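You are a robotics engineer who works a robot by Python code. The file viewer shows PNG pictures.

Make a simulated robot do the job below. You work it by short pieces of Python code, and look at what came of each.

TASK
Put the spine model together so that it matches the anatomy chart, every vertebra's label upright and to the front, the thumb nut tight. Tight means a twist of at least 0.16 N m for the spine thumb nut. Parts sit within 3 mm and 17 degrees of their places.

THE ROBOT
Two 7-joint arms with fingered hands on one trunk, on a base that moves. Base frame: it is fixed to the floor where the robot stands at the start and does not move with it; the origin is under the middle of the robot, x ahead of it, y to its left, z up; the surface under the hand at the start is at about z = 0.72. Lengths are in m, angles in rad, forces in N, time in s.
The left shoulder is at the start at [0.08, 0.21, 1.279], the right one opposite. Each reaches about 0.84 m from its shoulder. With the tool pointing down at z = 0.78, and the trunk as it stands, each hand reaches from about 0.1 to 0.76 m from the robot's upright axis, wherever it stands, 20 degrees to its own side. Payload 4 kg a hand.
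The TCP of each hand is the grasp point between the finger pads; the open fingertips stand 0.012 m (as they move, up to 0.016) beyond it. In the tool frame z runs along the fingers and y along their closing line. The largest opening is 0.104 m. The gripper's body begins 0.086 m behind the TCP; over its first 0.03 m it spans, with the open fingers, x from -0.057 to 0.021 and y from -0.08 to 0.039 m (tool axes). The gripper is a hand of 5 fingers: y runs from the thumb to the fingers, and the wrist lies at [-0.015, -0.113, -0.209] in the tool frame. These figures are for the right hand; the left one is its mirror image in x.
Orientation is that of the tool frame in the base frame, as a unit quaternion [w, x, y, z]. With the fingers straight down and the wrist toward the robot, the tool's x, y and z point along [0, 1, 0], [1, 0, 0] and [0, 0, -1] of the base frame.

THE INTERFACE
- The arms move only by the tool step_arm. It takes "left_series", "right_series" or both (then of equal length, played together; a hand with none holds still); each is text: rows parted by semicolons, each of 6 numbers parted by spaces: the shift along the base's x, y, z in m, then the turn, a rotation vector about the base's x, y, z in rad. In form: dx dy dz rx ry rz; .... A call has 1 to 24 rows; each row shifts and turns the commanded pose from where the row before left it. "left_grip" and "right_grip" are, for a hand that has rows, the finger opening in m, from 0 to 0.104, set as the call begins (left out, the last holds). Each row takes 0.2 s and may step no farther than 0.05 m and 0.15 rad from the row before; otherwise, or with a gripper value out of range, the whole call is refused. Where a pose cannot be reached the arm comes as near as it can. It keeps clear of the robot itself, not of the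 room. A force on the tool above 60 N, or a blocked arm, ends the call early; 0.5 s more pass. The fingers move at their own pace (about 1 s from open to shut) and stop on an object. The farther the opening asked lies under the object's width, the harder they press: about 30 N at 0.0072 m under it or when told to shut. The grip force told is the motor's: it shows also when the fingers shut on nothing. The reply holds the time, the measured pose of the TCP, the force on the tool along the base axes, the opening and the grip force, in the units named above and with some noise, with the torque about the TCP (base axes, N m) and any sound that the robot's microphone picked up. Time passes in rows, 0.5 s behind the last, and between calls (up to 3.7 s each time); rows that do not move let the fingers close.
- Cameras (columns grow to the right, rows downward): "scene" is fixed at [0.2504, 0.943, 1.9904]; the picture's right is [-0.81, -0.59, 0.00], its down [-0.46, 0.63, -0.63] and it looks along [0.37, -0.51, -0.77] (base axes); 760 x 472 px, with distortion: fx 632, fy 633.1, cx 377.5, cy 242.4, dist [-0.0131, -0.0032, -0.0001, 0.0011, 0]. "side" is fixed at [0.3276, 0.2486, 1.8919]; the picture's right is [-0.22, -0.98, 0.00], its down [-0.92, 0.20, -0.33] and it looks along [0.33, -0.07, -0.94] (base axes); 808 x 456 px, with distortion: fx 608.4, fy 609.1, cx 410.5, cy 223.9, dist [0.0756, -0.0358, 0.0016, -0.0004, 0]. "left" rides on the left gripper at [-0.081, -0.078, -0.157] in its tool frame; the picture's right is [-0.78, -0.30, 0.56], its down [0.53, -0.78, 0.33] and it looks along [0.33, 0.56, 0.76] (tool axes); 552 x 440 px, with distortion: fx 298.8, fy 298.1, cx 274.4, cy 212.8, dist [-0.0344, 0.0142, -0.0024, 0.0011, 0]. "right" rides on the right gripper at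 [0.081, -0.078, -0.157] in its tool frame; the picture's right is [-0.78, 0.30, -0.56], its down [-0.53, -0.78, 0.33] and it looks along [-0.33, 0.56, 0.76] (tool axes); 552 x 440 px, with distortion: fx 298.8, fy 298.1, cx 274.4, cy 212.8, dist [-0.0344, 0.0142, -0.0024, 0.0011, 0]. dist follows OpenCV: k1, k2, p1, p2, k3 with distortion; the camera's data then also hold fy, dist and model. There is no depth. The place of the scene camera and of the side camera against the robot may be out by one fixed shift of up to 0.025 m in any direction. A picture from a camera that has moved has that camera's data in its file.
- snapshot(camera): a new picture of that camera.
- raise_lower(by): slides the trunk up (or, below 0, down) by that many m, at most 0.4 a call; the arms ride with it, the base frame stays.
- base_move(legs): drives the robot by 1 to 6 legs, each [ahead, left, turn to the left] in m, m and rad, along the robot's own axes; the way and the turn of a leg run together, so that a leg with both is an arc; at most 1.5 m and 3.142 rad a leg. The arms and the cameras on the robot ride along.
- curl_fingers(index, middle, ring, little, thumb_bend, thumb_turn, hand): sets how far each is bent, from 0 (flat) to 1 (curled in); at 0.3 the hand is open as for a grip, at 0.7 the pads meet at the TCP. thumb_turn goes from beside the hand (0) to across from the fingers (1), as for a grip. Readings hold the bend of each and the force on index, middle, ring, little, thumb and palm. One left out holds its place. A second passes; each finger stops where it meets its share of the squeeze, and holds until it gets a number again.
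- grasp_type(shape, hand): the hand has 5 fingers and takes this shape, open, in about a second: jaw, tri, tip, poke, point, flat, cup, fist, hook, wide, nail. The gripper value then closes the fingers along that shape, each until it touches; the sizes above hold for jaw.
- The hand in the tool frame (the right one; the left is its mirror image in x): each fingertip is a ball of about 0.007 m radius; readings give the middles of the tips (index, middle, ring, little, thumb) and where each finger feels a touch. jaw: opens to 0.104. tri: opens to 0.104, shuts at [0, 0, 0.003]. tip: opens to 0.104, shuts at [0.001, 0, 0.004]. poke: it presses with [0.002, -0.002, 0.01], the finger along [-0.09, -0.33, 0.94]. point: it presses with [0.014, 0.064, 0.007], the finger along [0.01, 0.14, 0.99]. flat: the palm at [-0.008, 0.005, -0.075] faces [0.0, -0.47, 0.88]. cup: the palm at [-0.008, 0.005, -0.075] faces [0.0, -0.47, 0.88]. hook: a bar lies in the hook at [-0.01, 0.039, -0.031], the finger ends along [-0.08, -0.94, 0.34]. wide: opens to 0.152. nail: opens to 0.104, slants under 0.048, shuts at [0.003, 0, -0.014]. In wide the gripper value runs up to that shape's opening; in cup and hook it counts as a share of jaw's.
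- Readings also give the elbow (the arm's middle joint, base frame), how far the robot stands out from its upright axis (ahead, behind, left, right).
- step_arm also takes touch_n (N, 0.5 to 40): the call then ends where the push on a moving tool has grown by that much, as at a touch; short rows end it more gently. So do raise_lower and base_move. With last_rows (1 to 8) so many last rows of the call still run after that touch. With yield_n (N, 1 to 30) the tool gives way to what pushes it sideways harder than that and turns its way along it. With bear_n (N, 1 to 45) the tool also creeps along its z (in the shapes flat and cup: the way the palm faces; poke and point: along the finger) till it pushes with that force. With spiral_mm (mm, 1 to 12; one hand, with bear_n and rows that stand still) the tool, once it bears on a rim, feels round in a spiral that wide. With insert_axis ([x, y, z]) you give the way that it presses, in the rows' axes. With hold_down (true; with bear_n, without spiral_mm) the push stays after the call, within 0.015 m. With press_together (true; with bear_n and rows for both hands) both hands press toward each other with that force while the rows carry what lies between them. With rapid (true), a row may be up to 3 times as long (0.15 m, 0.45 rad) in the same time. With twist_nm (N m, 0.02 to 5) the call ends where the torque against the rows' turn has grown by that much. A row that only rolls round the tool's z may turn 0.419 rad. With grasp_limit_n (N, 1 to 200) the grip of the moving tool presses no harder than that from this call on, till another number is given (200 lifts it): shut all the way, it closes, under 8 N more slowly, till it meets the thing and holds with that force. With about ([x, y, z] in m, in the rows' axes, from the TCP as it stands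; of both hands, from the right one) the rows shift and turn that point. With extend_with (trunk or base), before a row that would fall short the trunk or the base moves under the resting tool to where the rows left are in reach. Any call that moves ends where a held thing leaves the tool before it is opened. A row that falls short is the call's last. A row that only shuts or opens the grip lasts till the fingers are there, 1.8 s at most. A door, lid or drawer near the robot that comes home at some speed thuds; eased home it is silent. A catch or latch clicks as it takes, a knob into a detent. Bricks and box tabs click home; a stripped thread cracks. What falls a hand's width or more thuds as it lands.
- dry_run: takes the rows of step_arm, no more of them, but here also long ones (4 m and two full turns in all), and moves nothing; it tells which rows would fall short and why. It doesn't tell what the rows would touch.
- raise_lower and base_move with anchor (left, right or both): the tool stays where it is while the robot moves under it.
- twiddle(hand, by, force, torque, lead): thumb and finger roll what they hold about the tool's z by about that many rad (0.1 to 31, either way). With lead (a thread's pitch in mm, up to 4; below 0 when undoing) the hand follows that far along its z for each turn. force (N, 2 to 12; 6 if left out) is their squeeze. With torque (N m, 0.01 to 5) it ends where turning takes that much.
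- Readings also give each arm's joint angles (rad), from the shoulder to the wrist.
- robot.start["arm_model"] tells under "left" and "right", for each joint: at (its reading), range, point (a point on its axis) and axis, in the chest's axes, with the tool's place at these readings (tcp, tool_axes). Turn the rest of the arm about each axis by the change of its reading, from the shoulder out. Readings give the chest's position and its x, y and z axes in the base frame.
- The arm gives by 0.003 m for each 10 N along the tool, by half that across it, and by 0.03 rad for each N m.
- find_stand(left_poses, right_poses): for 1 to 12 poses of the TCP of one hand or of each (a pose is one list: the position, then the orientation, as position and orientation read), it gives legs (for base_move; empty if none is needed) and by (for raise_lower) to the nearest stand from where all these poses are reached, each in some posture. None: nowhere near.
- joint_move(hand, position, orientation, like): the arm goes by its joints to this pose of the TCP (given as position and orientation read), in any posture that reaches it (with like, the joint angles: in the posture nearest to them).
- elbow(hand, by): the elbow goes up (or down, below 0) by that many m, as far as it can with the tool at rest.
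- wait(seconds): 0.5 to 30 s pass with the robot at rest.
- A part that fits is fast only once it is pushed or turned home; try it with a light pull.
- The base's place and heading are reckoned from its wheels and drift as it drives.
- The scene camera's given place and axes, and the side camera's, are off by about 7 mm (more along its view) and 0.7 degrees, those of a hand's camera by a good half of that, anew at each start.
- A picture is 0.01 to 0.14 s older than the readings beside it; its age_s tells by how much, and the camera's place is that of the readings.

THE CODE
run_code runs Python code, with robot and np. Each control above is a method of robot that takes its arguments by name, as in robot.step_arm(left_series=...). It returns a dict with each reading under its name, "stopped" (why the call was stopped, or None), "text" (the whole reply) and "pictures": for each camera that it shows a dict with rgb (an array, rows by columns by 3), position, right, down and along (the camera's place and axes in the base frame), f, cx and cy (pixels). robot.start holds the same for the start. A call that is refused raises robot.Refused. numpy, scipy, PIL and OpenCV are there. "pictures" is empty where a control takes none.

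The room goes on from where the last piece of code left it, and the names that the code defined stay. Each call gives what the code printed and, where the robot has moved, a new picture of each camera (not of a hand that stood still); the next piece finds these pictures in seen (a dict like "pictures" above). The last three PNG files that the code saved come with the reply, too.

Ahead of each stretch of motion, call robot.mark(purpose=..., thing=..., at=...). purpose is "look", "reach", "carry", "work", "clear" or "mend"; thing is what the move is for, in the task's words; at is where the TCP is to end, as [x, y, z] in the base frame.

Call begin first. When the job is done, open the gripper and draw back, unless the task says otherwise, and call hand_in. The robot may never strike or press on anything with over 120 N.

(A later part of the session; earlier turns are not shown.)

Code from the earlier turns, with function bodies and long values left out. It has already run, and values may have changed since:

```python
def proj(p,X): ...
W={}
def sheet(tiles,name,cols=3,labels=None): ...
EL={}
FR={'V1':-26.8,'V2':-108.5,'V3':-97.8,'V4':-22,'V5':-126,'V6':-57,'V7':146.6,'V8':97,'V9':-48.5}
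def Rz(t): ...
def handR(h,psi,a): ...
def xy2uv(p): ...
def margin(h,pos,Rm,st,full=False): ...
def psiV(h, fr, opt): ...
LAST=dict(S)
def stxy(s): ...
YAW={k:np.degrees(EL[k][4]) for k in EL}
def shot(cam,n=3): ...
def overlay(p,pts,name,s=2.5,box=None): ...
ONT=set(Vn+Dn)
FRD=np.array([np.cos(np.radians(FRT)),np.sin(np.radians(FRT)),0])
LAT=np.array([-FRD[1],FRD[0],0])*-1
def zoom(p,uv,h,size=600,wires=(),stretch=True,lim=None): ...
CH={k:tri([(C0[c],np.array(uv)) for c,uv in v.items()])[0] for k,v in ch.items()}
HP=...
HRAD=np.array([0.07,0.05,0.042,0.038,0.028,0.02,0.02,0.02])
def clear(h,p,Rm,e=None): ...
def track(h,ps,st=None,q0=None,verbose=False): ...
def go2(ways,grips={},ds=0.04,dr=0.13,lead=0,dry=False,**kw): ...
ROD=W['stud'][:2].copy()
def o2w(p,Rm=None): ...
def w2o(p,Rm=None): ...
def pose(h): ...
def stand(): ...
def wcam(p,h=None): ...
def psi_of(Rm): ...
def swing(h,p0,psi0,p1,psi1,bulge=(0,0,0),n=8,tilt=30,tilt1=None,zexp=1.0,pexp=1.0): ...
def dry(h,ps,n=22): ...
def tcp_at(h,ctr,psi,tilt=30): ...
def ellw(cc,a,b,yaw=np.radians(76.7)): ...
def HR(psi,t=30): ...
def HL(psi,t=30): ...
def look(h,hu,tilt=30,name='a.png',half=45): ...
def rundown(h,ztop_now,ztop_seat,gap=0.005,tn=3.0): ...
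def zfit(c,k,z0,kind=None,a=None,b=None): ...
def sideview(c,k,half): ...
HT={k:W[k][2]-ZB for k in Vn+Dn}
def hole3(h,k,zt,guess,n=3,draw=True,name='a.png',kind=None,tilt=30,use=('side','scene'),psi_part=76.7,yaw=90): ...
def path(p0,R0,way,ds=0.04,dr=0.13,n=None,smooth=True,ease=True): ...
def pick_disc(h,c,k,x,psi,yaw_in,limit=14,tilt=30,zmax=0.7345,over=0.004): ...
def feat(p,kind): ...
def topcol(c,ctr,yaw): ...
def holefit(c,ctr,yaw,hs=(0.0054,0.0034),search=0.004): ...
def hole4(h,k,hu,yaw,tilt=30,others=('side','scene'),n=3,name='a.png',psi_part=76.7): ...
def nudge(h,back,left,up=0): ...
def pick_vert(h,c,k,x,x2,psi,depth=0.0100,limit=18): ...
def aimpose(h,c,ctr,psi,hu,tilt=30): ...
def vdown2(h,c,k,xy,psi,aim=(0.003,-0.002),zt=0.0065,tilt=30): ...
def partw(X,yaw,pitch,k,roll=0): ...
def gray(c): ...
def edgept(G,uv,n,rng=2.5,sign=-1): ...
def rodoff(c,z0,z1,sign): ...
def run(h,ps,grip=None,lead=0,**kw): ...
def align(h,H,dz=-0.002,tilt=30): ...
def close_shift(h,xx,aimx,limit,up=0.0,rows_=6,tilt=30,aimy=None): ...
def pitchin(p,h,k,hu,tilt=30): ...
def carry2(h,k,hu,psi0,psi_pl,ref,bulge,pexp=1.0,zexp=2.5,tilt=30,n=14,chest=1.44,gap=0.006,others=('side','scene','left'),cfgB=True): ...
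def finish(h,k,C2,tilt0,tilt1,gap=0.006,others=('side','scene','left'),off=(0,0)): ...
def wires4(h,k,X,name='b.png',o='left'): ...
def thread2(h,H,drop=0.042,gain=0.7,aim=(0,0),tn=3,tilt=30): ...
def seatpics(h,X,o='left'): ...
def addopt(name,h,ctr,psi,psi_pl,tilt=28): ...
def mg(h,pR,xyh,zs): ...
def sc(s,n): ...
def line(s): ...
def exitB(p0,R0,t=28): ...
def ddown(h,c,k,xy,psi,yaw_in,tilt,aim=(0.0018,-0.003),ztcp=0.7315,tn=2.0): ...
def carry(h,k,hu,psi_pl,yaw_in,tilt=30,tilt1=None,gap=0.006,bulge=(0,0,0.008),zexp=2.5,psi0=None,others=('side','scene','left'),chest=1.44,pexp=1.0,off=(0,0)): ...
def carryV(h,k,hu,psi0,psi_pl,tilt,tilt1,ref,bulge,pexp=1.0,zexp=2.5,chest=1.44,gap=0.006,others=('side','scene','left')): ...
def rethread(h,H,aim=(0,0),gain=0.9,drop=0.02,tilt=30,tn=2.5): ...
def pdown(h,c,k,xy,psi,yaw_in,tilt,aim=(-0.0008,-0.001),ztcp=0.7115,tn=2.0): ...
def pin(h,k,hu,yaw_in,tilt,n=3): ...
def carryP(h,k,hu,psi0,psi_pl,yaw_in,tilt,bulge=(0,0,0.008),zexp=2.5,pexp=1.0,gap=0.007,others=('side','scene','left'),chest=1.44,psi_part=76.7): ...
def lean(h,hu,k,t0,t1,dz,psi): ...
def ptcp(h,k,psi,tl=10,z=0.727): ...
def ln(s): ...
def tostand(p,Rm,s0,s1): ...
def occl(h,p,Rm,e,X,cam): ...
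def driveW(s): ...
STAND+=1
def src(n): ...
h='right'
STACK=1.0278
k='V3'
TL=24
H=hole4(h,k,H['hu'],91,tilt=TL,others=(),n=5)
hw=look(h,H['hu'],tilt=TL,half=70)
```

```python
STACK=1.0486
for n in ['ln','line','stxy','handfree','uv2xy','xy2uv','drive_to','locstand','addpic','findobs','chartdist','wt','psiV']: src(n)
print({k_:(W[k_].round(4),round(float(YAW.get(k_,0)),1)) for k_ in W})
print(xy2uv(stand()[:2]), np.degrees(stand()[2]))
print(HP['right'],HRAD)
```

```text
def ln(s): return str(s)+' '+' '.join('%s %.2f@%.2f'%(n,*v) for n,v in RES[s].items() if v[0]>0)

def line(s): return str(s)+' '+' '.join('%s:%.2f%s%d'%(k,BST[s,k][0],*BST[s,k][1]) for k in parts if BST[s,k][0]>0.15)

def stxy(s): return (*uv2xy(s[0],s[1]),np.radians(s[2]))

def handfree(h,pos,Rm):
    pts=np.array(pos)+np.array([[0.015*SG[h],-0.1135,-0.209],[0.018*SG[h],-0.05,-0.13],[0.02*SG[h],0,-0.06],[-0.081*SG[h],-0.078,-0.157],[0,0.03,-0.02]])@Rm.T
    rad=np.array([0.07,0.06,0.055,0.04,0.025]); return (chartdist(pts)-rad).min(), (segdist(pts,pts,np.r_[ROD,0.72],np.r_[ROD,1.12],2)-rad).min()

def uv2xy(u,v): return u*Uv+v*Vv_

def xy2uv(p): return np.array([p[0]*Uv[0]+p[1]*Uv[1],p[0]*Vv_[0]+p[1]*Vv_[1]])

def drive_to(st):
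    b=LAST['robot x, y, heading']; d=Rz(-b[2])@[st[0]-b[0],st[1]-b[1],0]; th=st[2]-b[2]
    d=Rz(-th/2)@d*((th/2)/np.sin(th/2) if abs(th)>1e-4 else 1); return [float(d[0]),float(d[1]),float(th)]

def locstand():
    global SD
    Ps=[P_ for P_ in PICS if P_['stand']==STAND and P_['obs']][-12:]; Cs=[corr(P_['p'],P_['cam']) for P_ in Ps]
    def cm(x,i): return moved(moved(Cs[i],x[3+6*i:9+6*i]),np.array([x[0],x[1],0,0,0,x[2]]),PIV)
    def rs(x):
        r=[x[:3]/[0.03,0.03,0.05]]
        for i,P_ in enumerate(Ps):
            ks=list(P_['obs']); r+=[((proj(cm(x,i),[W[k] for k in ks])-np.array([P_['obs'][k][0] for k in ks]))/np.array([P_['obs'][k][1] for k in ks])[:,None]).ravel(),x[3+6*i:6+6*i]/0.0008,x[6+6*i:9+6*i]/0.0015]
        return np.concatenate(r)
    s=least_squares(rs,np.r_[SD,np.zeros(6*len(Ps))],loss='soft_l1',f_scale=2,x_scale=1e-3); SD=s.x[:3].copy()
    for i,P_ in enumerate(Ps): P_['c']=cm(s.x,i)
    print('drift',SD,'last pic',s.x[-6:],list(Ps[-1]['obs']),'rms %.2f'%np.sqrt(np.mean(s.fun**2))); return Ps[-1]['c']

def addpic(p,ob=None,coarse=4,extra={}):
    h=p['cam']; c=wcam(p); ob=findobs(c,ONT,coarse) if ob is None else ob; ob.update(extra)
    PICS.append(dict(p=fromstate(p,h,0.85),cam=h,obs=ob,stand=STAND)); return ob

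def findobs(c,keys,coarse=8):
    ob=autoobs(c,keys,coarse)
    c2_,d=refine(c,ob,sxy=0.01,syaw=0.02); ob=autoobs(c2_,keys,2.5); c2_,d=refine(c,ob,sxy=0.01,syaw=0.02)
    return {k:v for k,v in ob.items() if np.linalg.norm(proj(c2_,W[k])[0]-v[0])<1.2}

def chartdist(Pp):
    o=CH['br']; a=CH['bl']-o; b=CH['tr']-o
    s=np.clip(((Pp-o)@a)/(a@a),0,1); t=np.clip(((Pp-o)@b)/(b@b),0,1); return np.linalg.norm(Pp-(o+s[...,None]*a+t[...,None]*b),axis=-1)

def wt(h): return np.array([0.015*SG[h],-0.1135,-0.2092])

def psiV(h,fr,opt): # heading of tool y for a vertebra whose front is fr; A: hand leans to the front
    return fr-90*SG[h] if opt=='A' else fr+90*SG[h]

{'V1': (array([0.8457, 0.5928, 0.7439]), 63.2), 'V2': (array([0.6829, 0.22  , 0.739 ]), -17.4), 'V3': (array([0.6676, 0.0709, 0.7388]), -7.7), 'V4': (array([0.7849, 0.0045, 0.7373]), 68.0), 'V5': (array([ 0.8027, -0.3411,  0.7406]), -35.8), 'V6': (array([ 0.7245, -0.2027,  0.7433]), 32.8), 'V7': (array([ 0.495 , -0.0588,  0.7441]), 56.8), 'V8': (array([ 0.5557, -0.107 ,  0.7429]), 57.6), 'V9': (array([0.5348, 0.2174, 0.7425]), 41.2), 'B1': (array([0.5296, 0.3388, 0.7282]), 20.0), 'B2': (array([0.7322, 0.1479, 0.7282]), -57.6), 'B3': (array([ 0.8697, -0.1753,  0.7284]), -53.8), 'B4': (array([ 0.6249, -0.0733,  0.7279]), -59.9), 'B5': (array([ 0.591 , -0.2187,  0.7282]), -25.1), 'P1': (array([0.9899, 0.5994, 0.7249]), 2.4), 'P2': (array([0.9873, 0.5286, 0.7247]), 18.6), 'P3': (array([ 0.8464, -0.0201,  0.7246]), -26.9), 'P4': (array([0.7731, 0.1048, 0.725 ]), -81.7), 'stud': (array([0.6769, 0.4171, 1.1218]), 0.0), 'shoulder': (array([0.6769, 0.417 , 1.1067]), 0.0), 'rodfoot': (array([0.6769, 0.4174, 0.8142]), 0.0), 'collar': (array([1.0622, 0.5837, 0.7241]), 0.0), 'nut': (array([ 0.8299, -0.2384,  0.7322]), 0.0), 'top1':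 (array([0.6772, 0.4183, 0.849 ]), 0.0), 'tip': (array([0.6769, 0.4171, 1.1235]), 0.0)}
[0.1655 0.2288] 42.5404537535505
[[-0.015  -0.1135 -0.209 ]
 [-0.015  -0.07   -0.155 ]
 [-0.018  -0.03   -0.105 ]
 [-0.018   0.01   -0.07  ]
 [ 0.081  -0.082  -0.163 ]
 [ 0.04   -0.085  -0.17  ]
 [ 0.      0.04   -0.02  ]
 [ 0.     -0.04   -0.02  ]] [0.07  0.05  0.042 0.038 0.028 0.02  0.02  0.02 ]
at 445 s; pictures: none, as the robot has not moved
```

```python
import itertools, time
def wrap(a): return (a+180)%360-180
OPT={}
for hh in ('left','right'):
    for kk in ('P1','P2'):
        for a in (0,90,180,270):
            ps_=wrap(YAW[kk]+a); pk=ptcp(hh,kk,ps_,10)
            if clear(hh,*pk)[1]<0.012: continue
            for b in (0,180):
                pl=wrap(76.7+a+b); OPT[kk,hh,round(ps_),round(pl)]=(pk,(np.r_[ROD,1.128],handR(hh,pl,10)))
    for kk,tl in (('V2',15),('V4',10)):
        for o_ in 'AB':
            ps_=wrap(psiV(hh,FR[kk],o_)); pk=tcp_at(hh,W[kk]-[0,0,0.009],ps_,tl); pl=wrap(psiV(hh,166.7,o_))
            if clear(hh,*pk)[1]<0.012: print('chart',kk,hh,o_,clear(hh,*pk)); continue
            OPT[kk,hh,round(ps_),round(pl)]=(pk,(np.r_[ROD,1.145],handR(hh,pl,tl)))
print(list(OPT))
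ZS=(1.15,1.22,1.3,1.38)
def ev(s):
    xyh=stxy(s); out={}; cache={}
    for key,(pk,pl) in OPT.items():
        hh=key[1]; a=cache.get((key[:3])) 
        if a is None: a=cache[key[:3]]=mg(hh,pk,xyh,ZS)
        if a[0]<=0: continue
        b=mg(hh,pl,xyh,(1.44,))
        if b[0]>0: out[key]=(round(min(a[0],b[0]),2),a[1])
    for nm in('collar','nut'):
        for hh in('left','right'):
            bb=(-1,)
            for ps_ in range(-150,180,30):
                Rg=handR(hh,ps_,0); pk=(np.r_[W[nm][:2],0.713 if nm=='collar' else 0.728],Rg)
                if clear(hh,*pk)[1]<0.02: continue
                a=mg(hh,pk,xyh,ZS); bb=max(bb,(round(a[0],2),a[1],ps_))
            if bb[0]>0: out[nm,hh]=bb
    return out
t0=time.time()
for s in [(0.24,0.42,-30),(0.24,0.47,-13.3),(0.22,0.40,-13.3),(0.24,0.35,-13.3),(0.24,0.30,0)]:
    o_=ev(s); print(s,stxy(s)); [print('    ',a,b) for a,b in o_.items()]
print(time.time()-t0)
```

```text
chart V4 left A [0.3047 0.0015 0.012 ]
chart V2 right B [0.1208 0.003  0.0133]
[('P1', 'left', 2, 77), ('P1', 'left', 2, -103), ('P1', 'left', -178, -103), ('P1', 'left', -178, 77), ('P1', 'left', -88, -13), ('P1', 'left', -88, 167), ('P2', 'left', -161, -103), ('P2', 'left', -161, 77), ('P2', 'left', -71, -13), ('P2', 'left', -71, 167), ('V2', 'left', 162, 77), ('V2', 'left', -18, -103), ('V4', 'left', 68, -103), ('P1', 'right', 2, 77), ('P1', 'right', 2, -103), ('P1', 'right', 92, 167), ('P1', 'right', 92, -13), ('P1', 'right', -178, -103), ('P1', 'right', -178, 77), ('P1', 'right', -88, -13), ('P1', 'right', -88, 167), ('P2', 'right', 109, 167), ('P2', 'right', 109, -13), ('P2', 'right', -161, -103), ('P2', 'right', -161, 77), ('P2', 'right', -71, -13), ('P2', 'right', -71, 167), ('V2', 'right', -18, -103), ('V4', 'right', 68, -103), ('V4', 'right',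 -112, 77)]
(0.24, 0.42, -30) (np.float64(0.33018381908550504), np.float64(0.35352318964123197), np.float64(-0.5235987755982988))
     ('P1', 'left', 2, -103) (np.float64(0.34), 1.15)
     ('P2', 'left', -71, 167) (np.float64(0.27), 1.15)
     ('V2', 'left', -18, -103) (np.float64(0.29), 1.3)
     ('V4', 'right', -112, 77) (np.float64(0.42), 1.15)
     ('collar', 'left') (np.float64(0.73), 1.15, 0)
     ('nut', 'right') (np.float64(0.14), 1.15, -30)
(0.24, 0.47, -13.3) (np.float64(0.34168630594491023), np.float64(0.40218213328008634), np.float64(-0.23212879051524585))
     ('P1', 'left', 2, 77) (np.float64(0.0), 1.15)
     ('P1', 'left', 2, -103) (np.float64(0.66), 1.15)
     ('P2', 'left', -71, 167) (np.float64(0.09), 1.15)
     ('V2', 'left', -18, -103) (np.float64(0.71), 1.22)
     ('V2', 'right', -18, -103) (np.float64(0.07), 1.38)
     ('V4', 'right', 68, -103) (np.float64(0.07), 1.15)
     ('V4', 'right', -112, 77) (np.float64(0.85), 1.15)
     ('collar', 'left') (np.float64(0.58), 1.15, 0)
     ('nut', 'right') (np.float64(0.44), 1.15, -60)
(0.22, 0.4, -13.3) (np.float64(0.3061192468862012), np.float64(0.3386606069294524), np.float64(-0.23212879051524585))
     ('P1', 'left', 2, -103) (np.float64(0.7), 1.15)
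     ('V2', 'left', -18, -103) (np.float64(0.77), 1.3)
     ('V4', 'right', -112, 77) (np.float64(0.83), 1.15)
     ('collar', 'left') (np.float64(0.26), 1.15, 0)
     ('nut', 'right') (np.float64(0.51), 1.15, -30)
(0.24, 0.35, -13.3) (np.float64(0.3140803374823377), np.float64(0.28540066854683577), np.float64(-0.23212879051524585))
     ('P1', 'left', 2, -103) (np.float64(0.58), 1.15)
     ('V2', 'left', -18, -103) (np.float64(0.64), 1.3)
     ('V4', 'right', -112, 77) (np.float64(0.64), 1.22)
     ('collar', 'left') (np.float64(0.24), 1.15, 0)
     ('nut', 'right') (np.float64(0.75), 1.15, -30)
(0.24, 0.3, 0) (np.float64(0.3025778506229325), np.float64(0.23674172490798143), np.float64(0.0))
     ('P1', 'left', 2, 77) (np.float64(0.01), 1.15)
     ('P1', 'left', 2, -103) (np.float64(0.14), 1.15)
     ('V2', 'left', 162, 77) (np.float64(0.03), 1.22)
     ('V2', 'left', -18, -103) (np.float64(0.66), 1.3)
     ('V4', 'right', -112, 77) (np.float64(0.69), 1.22)
     ('nut', 'right') (np.float64(1.02), 1.15, -30)
0.520118236541748
at 445 s; pictures: none, as the robot has not moved
```

```python
RS={}
for u in (0.16,0.2,0.24,0.28):
    for v in (0.36,0.40,0.44,0.48):
        for hd in (-45,-35,-25,-13,0):
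            s=(u,v,hd); o_=ev(s); b={}
            for key,val in o_.items():
                if val[0]>b.get(key[0],(-1,))[0]: b[key[0]]=(val[0],key[1:],val[1:])
            RS[s]=b
sc_=sorted(RS,key=lambda s:-min(RS[s].get(n,(-1,))[0] for n in('P1','P2','V2','V4','collar','nut')))
for s in sc_[:10]: print(s,{n:(float(v[0]),*v[1],*v[2]) for n,v in RS[s].items()})
print()
sc_=sorted(RS,key=lambda s:-min(RS[s].get(n,(-1,))[0] for n in('P1','P2','V2','V4','collar')))
for s in sc_[:5]: print(s,{n:(float(v[0]),*v[1],*v[2]) for n,v in RS[s].items()})
```

```text
(0.24, 0.44, -25) {'P1': (0.42, 'left', 2, -103, 1.15), 'P2': (0.28, 'left', -71, 167, 1.15), 'V2': (0.48, 'left', -18, -103, 1.3), 'V4': (0.74, 'right', -112, 77, 1.15), 'collar': (0.72, 'left', 1.15, 0), 'nut': (0.23, 'right', 1.15, -30)}
(0.24, 0.48, -13) {'P1': (0.66, 'left', 2, -103, 1.15), 'P2': (0.12, 'left', -71, 167, 1.15), 'V2': (0.71, 'left', -18, -103, 1.22), 'V4': (0.82, 'right', -112, 77, 1.15), 'collar': (0.59, 'left', 1.15, 0), 'nut': (0.41, 'right', 1.15, -60)}
(0.28, 0.48, -13) {'P1': (0.52, 'left', 2, -103, 1.15), 'P2': (0.44, 'left', -71, 167, 1.15), 'V2': (0.08, 'right', -18, -103, 1.38), 'V4': (0.69, 'right', -112, 77, 1.15), 'collar': (0.81, 'left', 1.15, 0), 'nut': (0.65, 'right', 1.15, -60)}
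(0.24, 0.4, -25) {'P1': (0.33, 'left', 2, -103, 1.15), 'P2': (0.06, 'left', -71, 167, 1.15), 'V2': (0.36, 'left', -18, -103, 1.3), 'V4': (0.45, 'right', -112, 77, 1.22), 'collar': (0.62, 'left', 1.15, 0), 'nut': (0.38, 'right', 1.15, -30)}
(0.28, 0.48, -25) {'P1': (0.38, 'left', 2, -103, 1.22), 'P2': (0.47, 'left', -71, 167, 1.15), 'V2': (0.06, 'right', -18, -103, 1.3), 'V4': (0.51, 'right', -112, 77, 1.22), 'collar': (0.98, 'left', 1.15, 0), 'nut': (0.41, 'right', 1.15, -60)}
(0.28, 0.48, -35) {'P1': (0.4, 'left', -88, 167, 1.15), 'P2': (0.4, 'left', -71, 167, 1.15), 'V2': (0.05, 'right', -18, -103, 1.3), 'V4': (0.52, 'right', -112, 77, 1.22), 'collar': (0.95, 'left', 1.15, 0), 'nut': (0.07, 'right', 1.15, -60)}
(0.28, 0.48, 0) {'P1': (0.7, 'left', 2, -103, 1.15), 'P2': (0.05, 'left', -71, 167, 1.15), 'V2': (0.06, 'right', -18, -103, 1.38), 'V4': (0.51, 'right', -112, 77, 1.3), 'collar': (0.55, 'left', 1.15, 0), 'nut': (0.79, 'right', 1.15, -60)}
(0.24, 0.48, -25) {'P1': (0.51, 'left', 2, -103, 1.15), 'P2': (0.39, 'left', -71, 167, 1.15), 'V2': (0.56, 'left', -18, -103, 1.3), 'V4': (0.77, 'right', -112, 77, 1.15), 'collar': (0.79, 'left', 1.15, 0), 'nut': (0.04, 'right', 1.15, -60)}
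(0.16, 0.36, -45) {'P1': (0.22, 'left', 2, -103, 1.15), 'V2': (0.15, 'left', -18, -103, 1.38), 'V4': (0.05, 'left', 68, -103, 1.15), 'collar': (0.05, 'left', 1.15, 0)}
(0.16, 0.36, -35) {'P1': (0.23, 'left', 2, -103, 1.15), 'V2': (0.22, 'left', -18, -103, 1.3)}

(0.24, 0.48, -25) {'P1': (0.51, 'left', 2, -103, 1.15), 'P2': (0.39, 'left', -71, 167, 1.15), 'V2': (0.56, 'left', -18, -103, 1.3), 'V4': (0.77, 'right', -112, 77, 1.15), 'collar': (0.79, 'left', 1.15, 0), 'nut': (0.04, 'right', 1.15, -60)}
(0.24, 0.48, -35) {'P1': (0.41, 'left', 2, -103, 1.22), 'P2': (0.43, 'left', -71, 167, 1.15), 'V2': (0.34, 'left', -18, -103, 1.3), 'V4': (0.53, 'right', -112, 77, 1.15), 'collar': (0.9, 'left', 1.15, 0)}
(0.24, 0.44, -35) {'P1': (0.35, 'left', 2, -103, 1.15), 'P2': (0.33, 'left', -71, 167, 1.15), 'V2': (0.31, 'left', -18, -103, 1.3), 'V4': (0.49, 'right', -112, 77, 1.15), 'collar': (0.82, 'left', 1.15, 0)}
(0.24, 0.44, -25) {'P1': (0.42, 'left', 2, -103, 1.15), 'P2': (0.28, 'left', -71, 167, 1.15), 'V2': (0.48, 'left', -18, -103, 1.3), 'V4': (0.74, 'right', -112, 77, 1.15), 'collar': (0.72, 'left', 1.15, 0), 'nut': (0.23, 'right', 1.15, -30)}
(0.24, 0.4, -35) {'P1': (0.28, 'left', 2, -103, 1.15), 'P2': (0.22, 'left', -71, 167, 1.15), 'V2': (0.26, 'left', -18, -103, 1.38), 'V4': (0.43, 'right', -112, 77, 1.15), 'collar': (0.72, 'left', 1.15, 0)}
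at 445 s; pictures: none, as the robot has not moved
```

```python
RS={}
for u in (0.24,0.25,0.26):
    for v in (0.45,0.46,0.47):
        for hd in (-25,-22,-19,-16):
            s=(u,v,hd); o_=ev(s); b={}
            for key,val in o_.items():
                if val[0]>b.get(key[0],(-1,))[0]: b[key[0]]=(val[0],key[1:],val[1:])
            RS[s]=b
sc_=sorted(RS,key=lambda s:-min(RS[s].get(n,(-1,))[0] for n in('P1','P2','V2','V4','collar','nut')))
for s in sc_[:8]: print(s,{n:(float(v[0]),*v[1],*v[2]) for n,v in RS[s].items()})
s=sc_[0]; xyh=stxy(s); print(xyh)
for hh in('left','right'):
    print(hh,'rod, upright:',[(ps_,round(float(mg(hh,(np.r_[ROD,1.125],handR(hh,ps_,0)),xyh,(1.44,))[0]),2)) for ps_ in range(-210,151,30)])
print('nut pick',[(ps_,[round(float(v),2) for v in mg('right',(np.r_[W['nut'][:2],0.728],handR('right',ps_,0)),xyh,ZS)]) for ps_ in range(-120,61,15)])
print('collar pick',[(ps_,[round(float(v),2) for v in mg('left',(np.r_[W['collar'][:2],0.713],handR('left',ps_,0)),xyh,ZS)],clear('left',np.r_[W['collar'][:2],0.713],handR('left',ps_,0))[1].round(3)) for ps_ in range(-90,91,15)])
print(CH)
```

```text
(0.24, 0.45, -22) {'P1': (0.55, 'left', 2, -103, 1.15), 'P2': (0.26, 'left', -71, 167, 1.15), 'V2': (0.6, 'left', -18, -103, 1.3), 'V4': (0.81, 'right', -112, 77, 1.15), 'collar': (0.7, 'left', 1.15, 0), 'nut': (0.29, 'right', 1.15, -60)}
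(0.24, 0.47, -19) {'P1': (0.58, 'left', 2, -103, 1.15), 'P2': (0.26, 'left', -71, 167, 1.15), 'V2': (0.63, 'left', -18, -103, 1.22), 'V4': (0.89, 'right', -112, 77, 1.15), 'collar': (0.69, 'left', 1.15, 0), 'nut': (0.3, 'right', 1.15, -60)}
(0.24, 0.46, -22) {'P1': (0.55, 'left', 2, -103, 1.15), 'P2': (0.3, 'left', -71, 167, 1.15), 'V2': (0.6, 'left', -18, -103, 1.3), 'V4': (0.82, 'right', -112, 77, 1.15), 'collar': (0.72, 'left', 1.15, 0), 'nut': (0.25, 'right', 1.15, -60)}
(0.24, 0.46, -19) {'P1': (0.58, 'left', 2, -103, 1.15), 'P2': (0.22, 'left', -71, 167, 1.15), 'V2': (0.63, 'left', -18, -103, 1.3), 'V4': (0.88, 'right', -112, 77, 1.15), 'collar': (0.67, 'left', 1.15, 0), 'nut': (0.34, 'right', 1.15, -60)}
(0.24, 0.47, -22) {'P1': (0.55, 'left', 2, -103, 1.15), 'P2': (0.33, 'left', -71, 167, 1.15), 'V2': (0.59, 'left', -18, -103, 1.3), 'V4': (0.83, 'right', -112, 77, 1.15), 'collar': (0.73, 'left', 1.15, 0), 'nut': (0.21, 'right', 1.15, -60)}
(0.24, 0.45, -25) {'P1': (0.44, 'left', 2, -103, 1.15), 'P2': (0.32, 'left', -71, 167, 1.15), 'V2': (0.52, 'left', -18, -103, 1.3), 'V4': (0.75, 'right', -112, 77, 1.15), 'collar': (0.74, 'left', 1.15, 0), 'nut': (0.19, 'right', 1.15, -60)}
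(0.24, 0.45, -19) {'P1': (0.59, 'left', 2, -103, 1.15), 'P2': (0.18, 'left', -71, 167, 1.15), 'V2': (0.63, 'left', -18, -103, 1.3), 'V4': (0.87, 'right', -112, 77, 1.15), 'collar': (0.65, 'left', 1.15, 0), 'nut': (0.37, 'right', 1.15, -60)}
(0.24, 0.47, -16) {'P1': (0.62, 'left', 2, -103, 1.15), 'P2': (0.18, 'left', -71, 167, 1.15), 'V2': (0.67, 'left', -18, -103, 1.22), 'V4': (0.89, 'right', -112, 77, 1.15), 'collar': (0.63, 'left', 1.15, 0), 'nut': (0.38, 'right', 1.15, -60)}
(np.float64(0.33708531120114815), np.float64(0.3827185558245446), np.float64(-0.3839724354387525))
left rod, upright: [(-210, 0.34), (-180, 0.54), (-150, 0.7), (-120, 0.53), (-90, 0.34), (-60, 0.17), (-30, -1.0), (0, -1.0), (30, -1.0), (60, -1.0), (90, 0.06), (120, 0.2), (150, 0.34)]
right rod, upright: [(-210, 0.59), (-180, 0.3), (-150, 0.11), (-120, -1.0), (-90, 0.08), (-60, 0.17), (-30, -1.0), (0, -1.0), (30, -1.0), (60, 0.82), (90, 0.98), (120, 0.83), (150, 0.59)]
nut pick [(-120, [-1.0, 1.38]), (-105, [-1.0, 1.38]), (-90, [-0.21, 1.15]), (-75, [0.15, 1.15]), (-60, [0.29, 1.15]), (-45, [0.32, 1.15]), (-30, [0.27, 1.15]), (-15, [0.12, 1.15]), (0, [-1.0, 1.38]), (15, [-1.0, 1.38]), (30, [-1.0, 1.38]), (45, [-1.0, 1.38]), (60, [-1.0, 1.38])]
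collar pick [(-90, [-1.0, 1.38], np.float64(0.185)), (-75, [-1.0, 1.38], np.float64(0.161)), (-60, [-0.06, 1.15], np.float64(0.131)), (-45, [0.3, 1.15], np.float64(0.101)), (-30, [0.5, 1.15], np.float64(0.074)), (-15, [0.63, 1.15], np.float64(0.054)), (0, [0.7, 1.15], np.float64(0.049)), (15, [0.71, 1.15], np.float64(0.044)), (30, [0.67, 1.15], np.float64(0.018)), (45, [-1.0, 1.38], np.float64(-0.001)), (60, [-1.0, 1.38], np.float64(-0.002)), (75, [-1.0, 1.38], np.float64(0.012)), (90, [-1.0, 1.38], np.float64(0.036))]
{'tl': array([1.006 , 0.4375, 1.0852]), 'tr': array([0.9425, 0.1449, 1.0847]), 'bl': array([0.8415, 0.475 , 0.724 ]), 'br': array([0.7772, 0.1802, 0.7233])}
at 445 s; pictures: none, as the robot has not moved
```

```python
s1=stxy((0.24,0.46,-22)); st=stand(); ZC=st[3]
pgL,RgL=ptcp('left','P1',2.4,10)
for z in (1.15,1.18,1.21,1.24): print(z,margin('left',pgL,RgL,(*s1,z),True))
# park poses in the world at the new stand, at the present chest height
PL=(np.r_[pgL[:2]+[-0.02,0.04],ZC-1.17+0.79],RgL); PR=(np.array([0.72,-0.03,ZC-0.27]),HR(-112,12))
def sweep(hh,pw,Rw,verbose=False):
    out=[]
    m=margin(hh,pw,Rw,(*s1,ZC),True); e=m[2]
    for t in np.linspace(0,1,13):
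        # arc: chord interpolation plus sagitta
        th=s1[2]-st[2]; a=th*t; leg=Rz(-th/2)@Rz(-st[2])@np.r_[np.array(s1[:2])-st[:2],0]*((th/2)/np.sin(th/2))
        d=Rz(st[2])@Rz(a/2)@leg*t*(np.sin(a/2)/(a/2) if abs(a)>1e-6 else 1); s_=(st[0]+d[0],st[1]+d[1],st[2]+a)
        p,Rm=tostand(pw,Rw,s1,s_); ee,_=tostand(e,Rw,s1,s_); out.append(clear(hh,p,Rm,ee))
        if verbose: print(np.round(s_,3),xy2uv(s_).round(3),p.round(3),out[-1].round(3))
    return m[0],m[1],np.min(out,0)
print(sweep('left',*PL,True)); print(sweep('right',*PR,True))
pl0=tostand(*PL,s1,st); pr0=tostand(*PR,s1,st); print(pl0[0],psi_of(pl0[1]),pose('left')[0],psi_of(pose('left')[1]),pr0[0],psi_of(pr0[1]))
```

```text
1.15 (np.float64(0.96415715629668), array([ 0.818 ,  0.4099, -0.305 ,  1.2763,  0.3514, -1.043 , -0.0928]), array([0.5814, 0.6059, 0.8673]))
1.18 (np.float64(0.9420004773059998), array([-0.0046,  0.5434,  1.0192,  1.192 ,  0.0324, -1.0286, -0.5802]), array([0.6201, 0.4864, 0.9178]))
1.21 (np.float64(0.8453211082236509), array([-0.0072,  0.5586,  1.0955,  1.0953,  0.0319, -0.9402, -0.6577]), array([0.6243, 0.4835, 0.9507]))
1.24 (np.float64(0.7341314546919951), array([ 0.016 ,  0.5751,  1.1509,  0.9841,  0.0363, -0.8495, -0.7385]), array([0.6306, 0.4843, 0.9838]))
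[0.214 0.185 0.742] [0.165 0.229] [0.263 0.861 0.995] [0.308 0.606 0.275]
[0.214 0.206 0.649] [0.161 0.25 ] [0.326 0.875 0.995] [0.281 0.578 0.275]
[0.217 0.227 0.555] [0.159 0.271] [0.391 0.882 0.995] [0.254 0.548 0.275]
[0.221 0.248 0.461] [0.158 0.292] [0.456 0.884 0.995] [0.227 0.517 0.275]
[0.228 0.268 0.367] [0.16  0.314] [0.521 0.879 0.995] [0.201 0.486 0.275]
[0.236 0.288 0.273] [0.164 0.335] [0.586 0.869 0.995] [0.175 0.455 0.275]
[0.246 0.307 0.179] [0.169 0.355] [0.649 0.852 0.995] [0.149 0.424 0.275]
[0.258 0.324 0.085] [0.177 0.375] [0.71  0.83  0.995] [0.126 0.393 0.275]
[ 0.272  0.341 -0.008] [0.186 0.394] [0.769 0.802 0.995] [0.105 0.363 0.275]
[ 0.287  0.356 -0.102] [0.197 0.413] [0.825 0.768 0.995] [0.089 0.328 0.275]
[ 0.303  0.37  -0.196] [0.21 0.43] [0.878 0.73  0.995] [0.078 0.277 0.275]
[ 0.321  0.382 -0.29 ] [0.224 0.446] [0.926 0.687 0.995] [0.074 0.227 0.275]
[ 0.339  0.392 -0.384] [0.24 0.46] [0.971 0.639 0.995] [0.078 0.175 0.275]
(np.float64(0.7983741241331892), array([-0.0756,  1.1408,  1.7433,  1.4418, -0.4819, -1.2088, -1.162 ]), array([0.0739, 0.1753, 0.275 ]))
[0.214 0.185 0.742] [0.165 0.229] [0.759 0.347 1.105] [0.048 0.171 0.385]
[0.214 0.206 0.649] [0.161 0.25 ] [0.772 0.316 1.105] [0.079 0.156 0.385]
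[0.217 0.227 0.555] [0.159 0.271] [0.783 0.285 1.105] [0.109 0.143 0.385]
[0.221 0.248 0.461] [0.158 0.292] [0.79  0.252 1.105] [0.132 0.133 0.385]
[0.228 0.268 0.367] [0.16  0.314] [0.794 0.219 1.105] [0.145 0.125 0.385]
[0.236 0.288 0.273] [0.164 0.335] [0.796 0.186 1.105] [0.16  0.124 0.385]
[0.246 0.307 0.179] [0.169 0.355] [0.794 0.153 1.105] [0.177 0.133 0.385]
[0.258 0.324 0.085] [0.177 0.375] [0.789 0.12  1.105] [0.193 0.144 0.385]
[ 0.272  0.341 -0.008] [0.186 0.394] [0.781 0.088 1.105] [0.202 0.148 0.385]
[ 0.287  0.356 -0.102] [0.197 0.413] [0.77  0.056 1.105] [0.212 0.161 0.385]
[ 0.303  0.37  -0.196] [0.21 0.43] [0.756 0.026 1.105] [0.218 0.18  0.385]
[ 0.321  0.382 -0.29 ] [0.224 0.446] [ 0.739 -0.003  1.105] [0.225 0.204 0.385]
[ 0.339  0.392 -0.384] [0.24 0.46] [ 0.72  -0.03   1.105] [0.229 0.232 0.385]
(np.float64(0.5445321469138766), array([-0.9713,  1.6197,  1.868 ,  1.6083, -2.1828, -0.8036,  1.3221]), array([0.0478, 0.1239, 0.3849]))
[0.2626 0.8608 0.9949] 66.94045375355049 [0.238  0.7541 1.0492] 0.2838617300855975 [0.7587 0.3466 1.1049] -47.45954624644953
at 445 s; pictures: none, as the robot has not moved
```

```python
PR=(np.array([0.66,-0.06,ZC-0.27]),HR(-112,12)); print(sweep('right',*PR)); pr0=tostand(*PR,s1,st); print(pr0[0])
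p0,R0=pose('right')
ex=[(p0+[0,0,0.014]+FRD*0.003,R0),(p0+[0,0,0.03]+FRD*0.022,R0),(p0+[0,0,0.034]+FRD*0.04-LAT*0.02,R0),(p0+[0,0,0.034]+FRD*0.045-LAT*0.07,HR(-100,23))]
sw=swing('right',ex[-1][0],-100,pr0[0],psi_of(pr0[1]),n=6,tilt=23,tilt1=12,bulge=(0,-0.03,0))
ps=path(p0,R0,ex+sw); print(track('right',ps[1:],verbose=True)); print(dry('right',ps))
swl=swing('left',pose('left')[0],psi_of(pose('left')[1]),pl0[0],psi_of(pl0[1]),n=6,tilt=30,tilt1=10)
psl=path(*pose('left'),swl); print(track('left',psl[1:],verbose=True)); print(dry('left',psl))
```

```text
(np.float64(0.6375422236046238), array([-0.9756,  1.5267,  1.7959,  1.8167, -1.8616, -0.7797,  0.9813]), array([0.1029, 0.1382, 0.3849]))
[0.76   0.2795 1.1049]
[0.67  0.417 1.052] [-0.9   1.13  1.27  0.91 -1.72 -1.88  2.64] [0.38 0.35 1.24] [0.014 0.274 0.33 ]
[0.655 0.415 1.066] [-0.96  1.18  1.34  0.97 -1.8  -1.87  2.62] [0.36 0.35 1.26] [0.024 0.292 0.344]
[0.633 0.396 1.074] [-1.09  1.24  1.5   1.14 -1.93 -1.8   2.58] [0.32 0.35 1.28] [0.027 0.313 0.353]
[0.624 0.366 1.077] [-1.2   1.31  1.65  1.33 -2.04 -1.66  2.49] [0.29 0.35 1.3 ] [0.034 0.315 0.355]
[0.635 0.339 1.079] [-1.25  1.31  1.68  1.49 -2.05 -1.54  2.31] [0.28 0.34 1.3 ] [0.039 0.297 0.358]
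[0.656 0.318 1.082] [-1.25  1.31  1.69  1.6  -2.04 -1.41  2.11] [0.28 0.34 1.3 ] [0.046 0.271 0.361]
[0.676 0.302 1.086] [-1.23  1.32  1.7   1.69 -2.01 -1.29  1.91] [0.28 0.34 1.3 ] [0.058 0.246 0.365]
[0.696 0.289 1.09 ] [-1.19  1.33  1.71  1.75 -1.96 -1.18  1.71] [0.29 0.35 1.31] [0.071 0.224 0.369]
[0.714 0.282 1.093] [-1.15  1.34  1.7   1.79 -1.91 -1.09  1.51] [0.3  0.35 1.31] [0.082 0.204 0.373]
[0.731 0.278 1.097] [-1.1   1.34  1.7   1.81 -1.84 -1.02  1.31] [0.32 0.36 1.31] [0.091 0.186 0.377]
[0.747 0.278 1.101] [-1.05  1.35  1.68  1.82 -1.77 -0.97  1.1 ] [0.33 0.37 1.31] [0.098 0.169 0.381]
[0.756 0.279 1.104] [-1.02  1.36  1.67  1.82 -1.72 -0.95  0.99] [0.34 0.37 1.31] [0.102 0.16  0.384]
[0.76  0.28  1.105] [-1.    1.36  1.67  1.82 -1.7  -0.94  0.94] [0.34 0.37 1.32] [0.103 0.157 0.385]
('margin 0.13 jump 0.20', array([-1.  ,  1.36,  1.67,  1.82, -1.7 , -0.94,  0.94]), 'rod,chart,table', array([0.014, 0.157, 0.33 ]))
every row is in reach
[0.243 0.757 1.047] [ 1.38  1.15 -1.46  1.04  1.95 -1.53 -0.94] [-0.03  0.61  1.25] [0.509 0.696 0.325]
[0.253 0.765 1.043] [ 1.4   1.14 -1.47  1.07  1.94 -1.45 -0.88] [-0.03  0.61  1.25] [0.509 0.691 0.321]
[0.267 0.777 1.037] [ 1.42  1.13 -1.49  1.13  1.91 -1.32 -0.79] [-0.04  0.61  1.24] [0.511 0.686 0.315]
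[0.277 0.79  1.031] [ 1.44  1.12 -1.51  1.17  1.86 -1.19 -0.69] [-0.04  0.6   1.24] [0.517 0.685 0.309]
[0.284 0.803 1.025] [ 1.46  1.11 -1.53  1.22  1.79 -1.08 -0.57] [-0.04  0.6   1.24] [0.526 0.687 0.304]
[0.288 0.815 1.019] [ 1.47  1.09 -1.55  1.26  1.69 -0.98 -0.44] [-0.05  0.59  1.24] [0.535 0.693 0.298]
[0.288 0.828 1.014] [ 1.49  1.09 -1.56  1.3   1.57 -0.89 -0.28] [-0.05  0.59  1.23] [0.525 0.701 0.293]
[0.285 0.839 1.008] [ 1.5   1.08 -1.59  1.34  1.42 -0.83 -0.1 ] [-0.05  0.59  1.23] [0.517 0.711 0.288]
[0.279 0.848 1.003] [ 1.52  1.07 -1.61  1.38  1.25 -0.79  0.11] [-0.05  0.58  1.23] [0.51  0.722 0.283]
[0.271 0.855 0.999] [ 1.53  1.06 -1.63  1.42  1.07 -0.78  0.33] [-0.05  0.58  1.23] [0.506 0.728 0.279]
[0.265 0.859 0.996] [ 1.53  1.05 -1.64  1.43  0.96 -0.79  0.46] [-0.05  0.58  1.23] [0.504 0.73  0.276]
[0.263 0.861 0.995] [ 1.53  1.05 -1.64  1.44  0.92 -0.79  0.51] [-0.05  0.58  1.23] [0.503 0.731 0.275]
('margin 0.34 jump 0.22', array([ 1.53,  1.05, -1.64,  1.44,  0.92, -0.79,  0.51]), 'rod,chart,table', array([0.503, 0.685, 0.275]))
every row is in reach
at 445 s; pictures: scene, side
```

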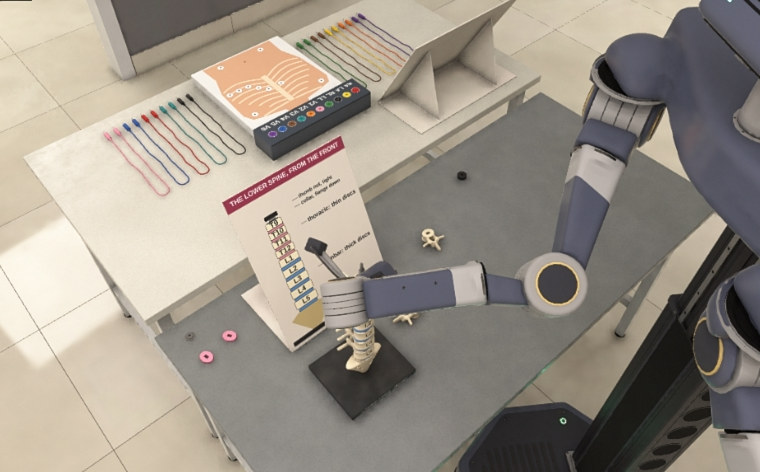

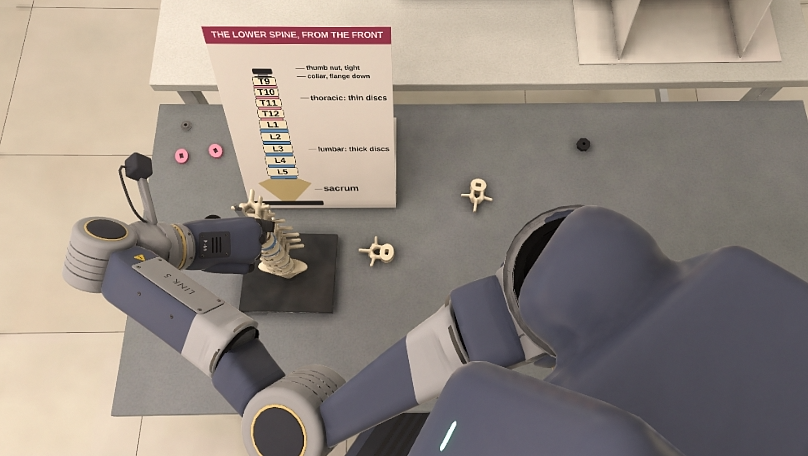

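```python
robot.mark(purpose='clear',thing='vertebra T11',at=[float(v) for v in w2o(pr0[0])])
r=run('right',path(p0,R0,ex,ds=0.02,ease=False),grip=0.056,lead=2)
if not r['stopped']:
    r=go2({'right':swing('right',pose('right')[0],-100,pr0[0],psi_of(pr0[1]),n=6,tilt=23,tilt1=12,bulge=(0,-0.03,0)),'left':swl})
for hh in('left','right'):
    pw,Rw=tostand(*pose(hh),stand(),s1); e,_=tostand(o2w(LAST[hh+'_elbow']),np.eye(3),stand(),s1); print(hh,pw,e,clear(hh,pw,Rw,e))
seatpics('right',np.r_[ROD,1.04])
```

```text
t 448.4 stopped: None | base [0.2148, 0.1824, 0.756] chest z 1.3738
  right [0.6144, 0.3606, 1.0765] [0.014, 0.977, -0.079, 0.2] F [0.1, -0.8, -0.5] T [-0.02, 0.01, 0.0] w 0.0552 g 0.0 ff [0.0, 0.1, 0.1, 0.1, 0.1, 0.0] q [-1.251, 1.122, 1.443, 1.417, -1.831, -1.81, 2.388]
t 451.9 stopped: None | base [0.2148, 0.1824, 0.756] chest z 1.3734
  left [0.2547, 0.8582, 0.9952] [0.084, 0.194, 0.977, -0.016] F [-0.3, 0.4, 0.1] T [-0.03, -0.01, 0.02] w 0.0665 g 0.0 ff [0.2, 0.0, 0.1, 0.0, 0.1, 0.0] q [1.55, 1.08, -1.686, 1.478, 0.913, -0.777, 0.562]
  right [0.758, 0.2869, 1.1033] [-0.036, 0.925, 0.367, 0.096] F [0.0, 0.3, -0.6] T [-0.01, 0.0, 0.02] w 0.0552 g 0.1 ff [0.0, 0.0, 0.0, 0.0, 0.0, 0.1] q [-1.007, 1.068, 1.445, 1.834, -1.468, -1.23, 0.92]
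left [0.9701 0.6384 0.9952] [0.5836 0.8083 1.2364] [0.2459 0.1754 0.2753]
right [ 0.6612 -0.0575  1.1033] [0.5388 0.3363 1.2286] [0.1306 0.2903 0.3831]
at 452 s; pictures: scene, right, left, side, a.png
```

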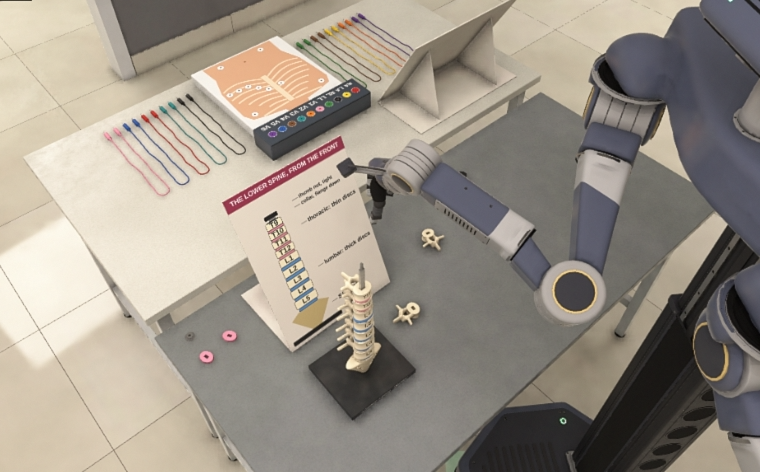

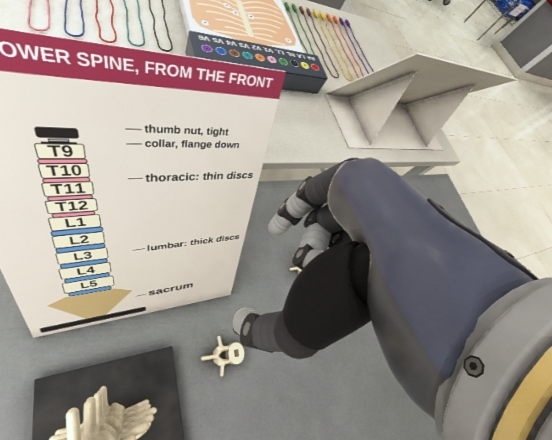

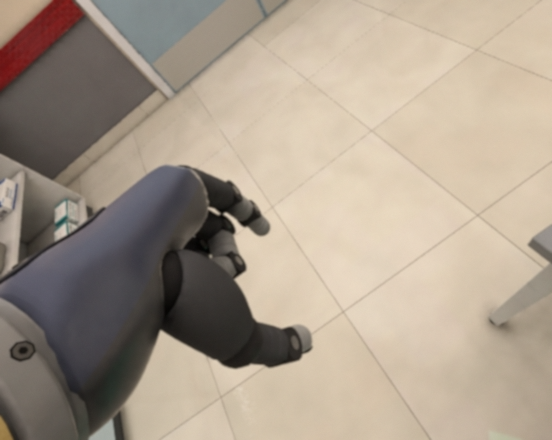

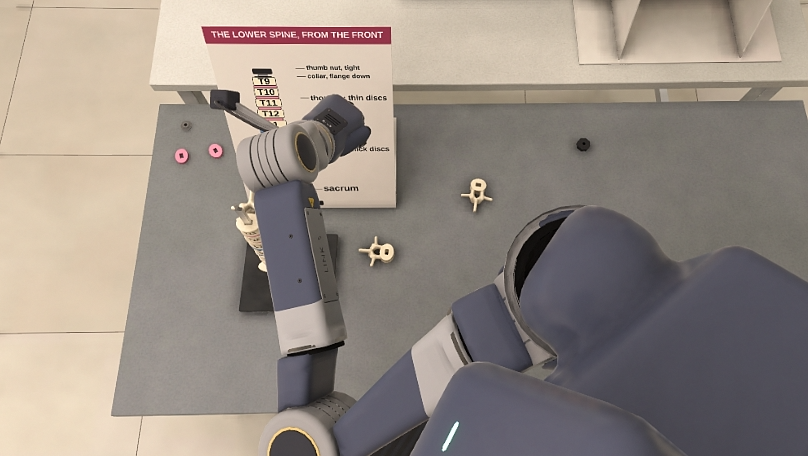

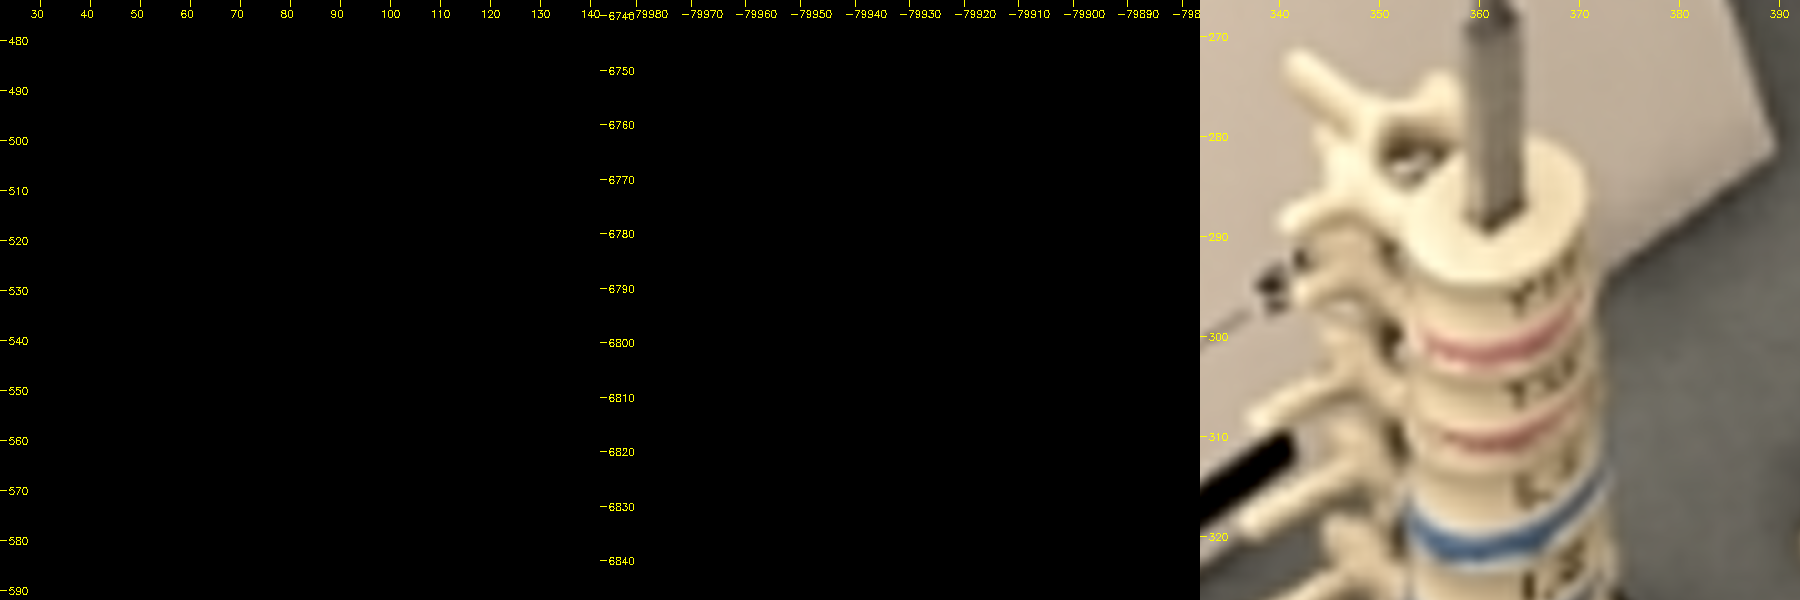

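```python
robot.mark(purpose='reach',thing='pink disc',at=[float(v) for v in w2o(pgL)])
r=driveW(s1); STAND+=1
print(stand(), s1)
pl=shot('left',4); pr=shot('right',4)
cl=wcam(pl); cr=wcam(pr)
print(ONT)
overlay(cl,[W[k_] for k_ in ('P1','P2','collar','V2','tip')],'a.png') if False else None
sheet([zoom(cl,proj(cl,W['P1'])[0],70,wires=[ellw(W[k_],EL[k_][2],EL[k_][3],EL[k_][4]) for k_ in('P1','P2')]),zoom(cr,proj(cr,W['nut'])[0],70,wires=[ellw(W['nut'],0.013,0.013)])],'a.png',2)
```

```text
leg [0.16956234208007753, 0.1920356133478264, -1.126443418730589]
t 455.6 stopped: None | base [0.3417, 0.3924, -0.361] chest z 1.3742
  left [0.9638, 0.6479, 0.9944] [0.063, 0.682, 0.727, -0.058] F [0.1, -0.3, 0.4] T [0.0, 0.01, -0.01] w 0.0665 g 0.1 ff [0.0, 0.0, 0.0, 0.0, 0.1, 0.0] q [1.548, 1.079, -1.686, 1.478, 0.911, -0.775, 0.562]
  right [0.6696, -0.0541, 1.1032] [0.021, 0.979, -0.177, 0.1] F [0.1, -0.1, 1.2] T [0.01, 0.03, 0.0] w 0.0552 g 0.0 ff [0.0, 0.0, 0.1, 0.0, 0.0, 0.0] q [-1.007, 1.068, 1.445, 1.834, -1.468, -1.23, 0.92]
(np.float64(0.3434083855483974), np.float64(0.3929302515005911), np.float64(-0.3745290167081634), 1.3742) (np.float64(0.33938580857302925), np.float64(0.39245034455231553), np.float64(-0.3839724354387525))
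{'V2', 'P1', 'V4', 'P2'}
at 456 s; pictures: scene, right, left, side, a.png
```

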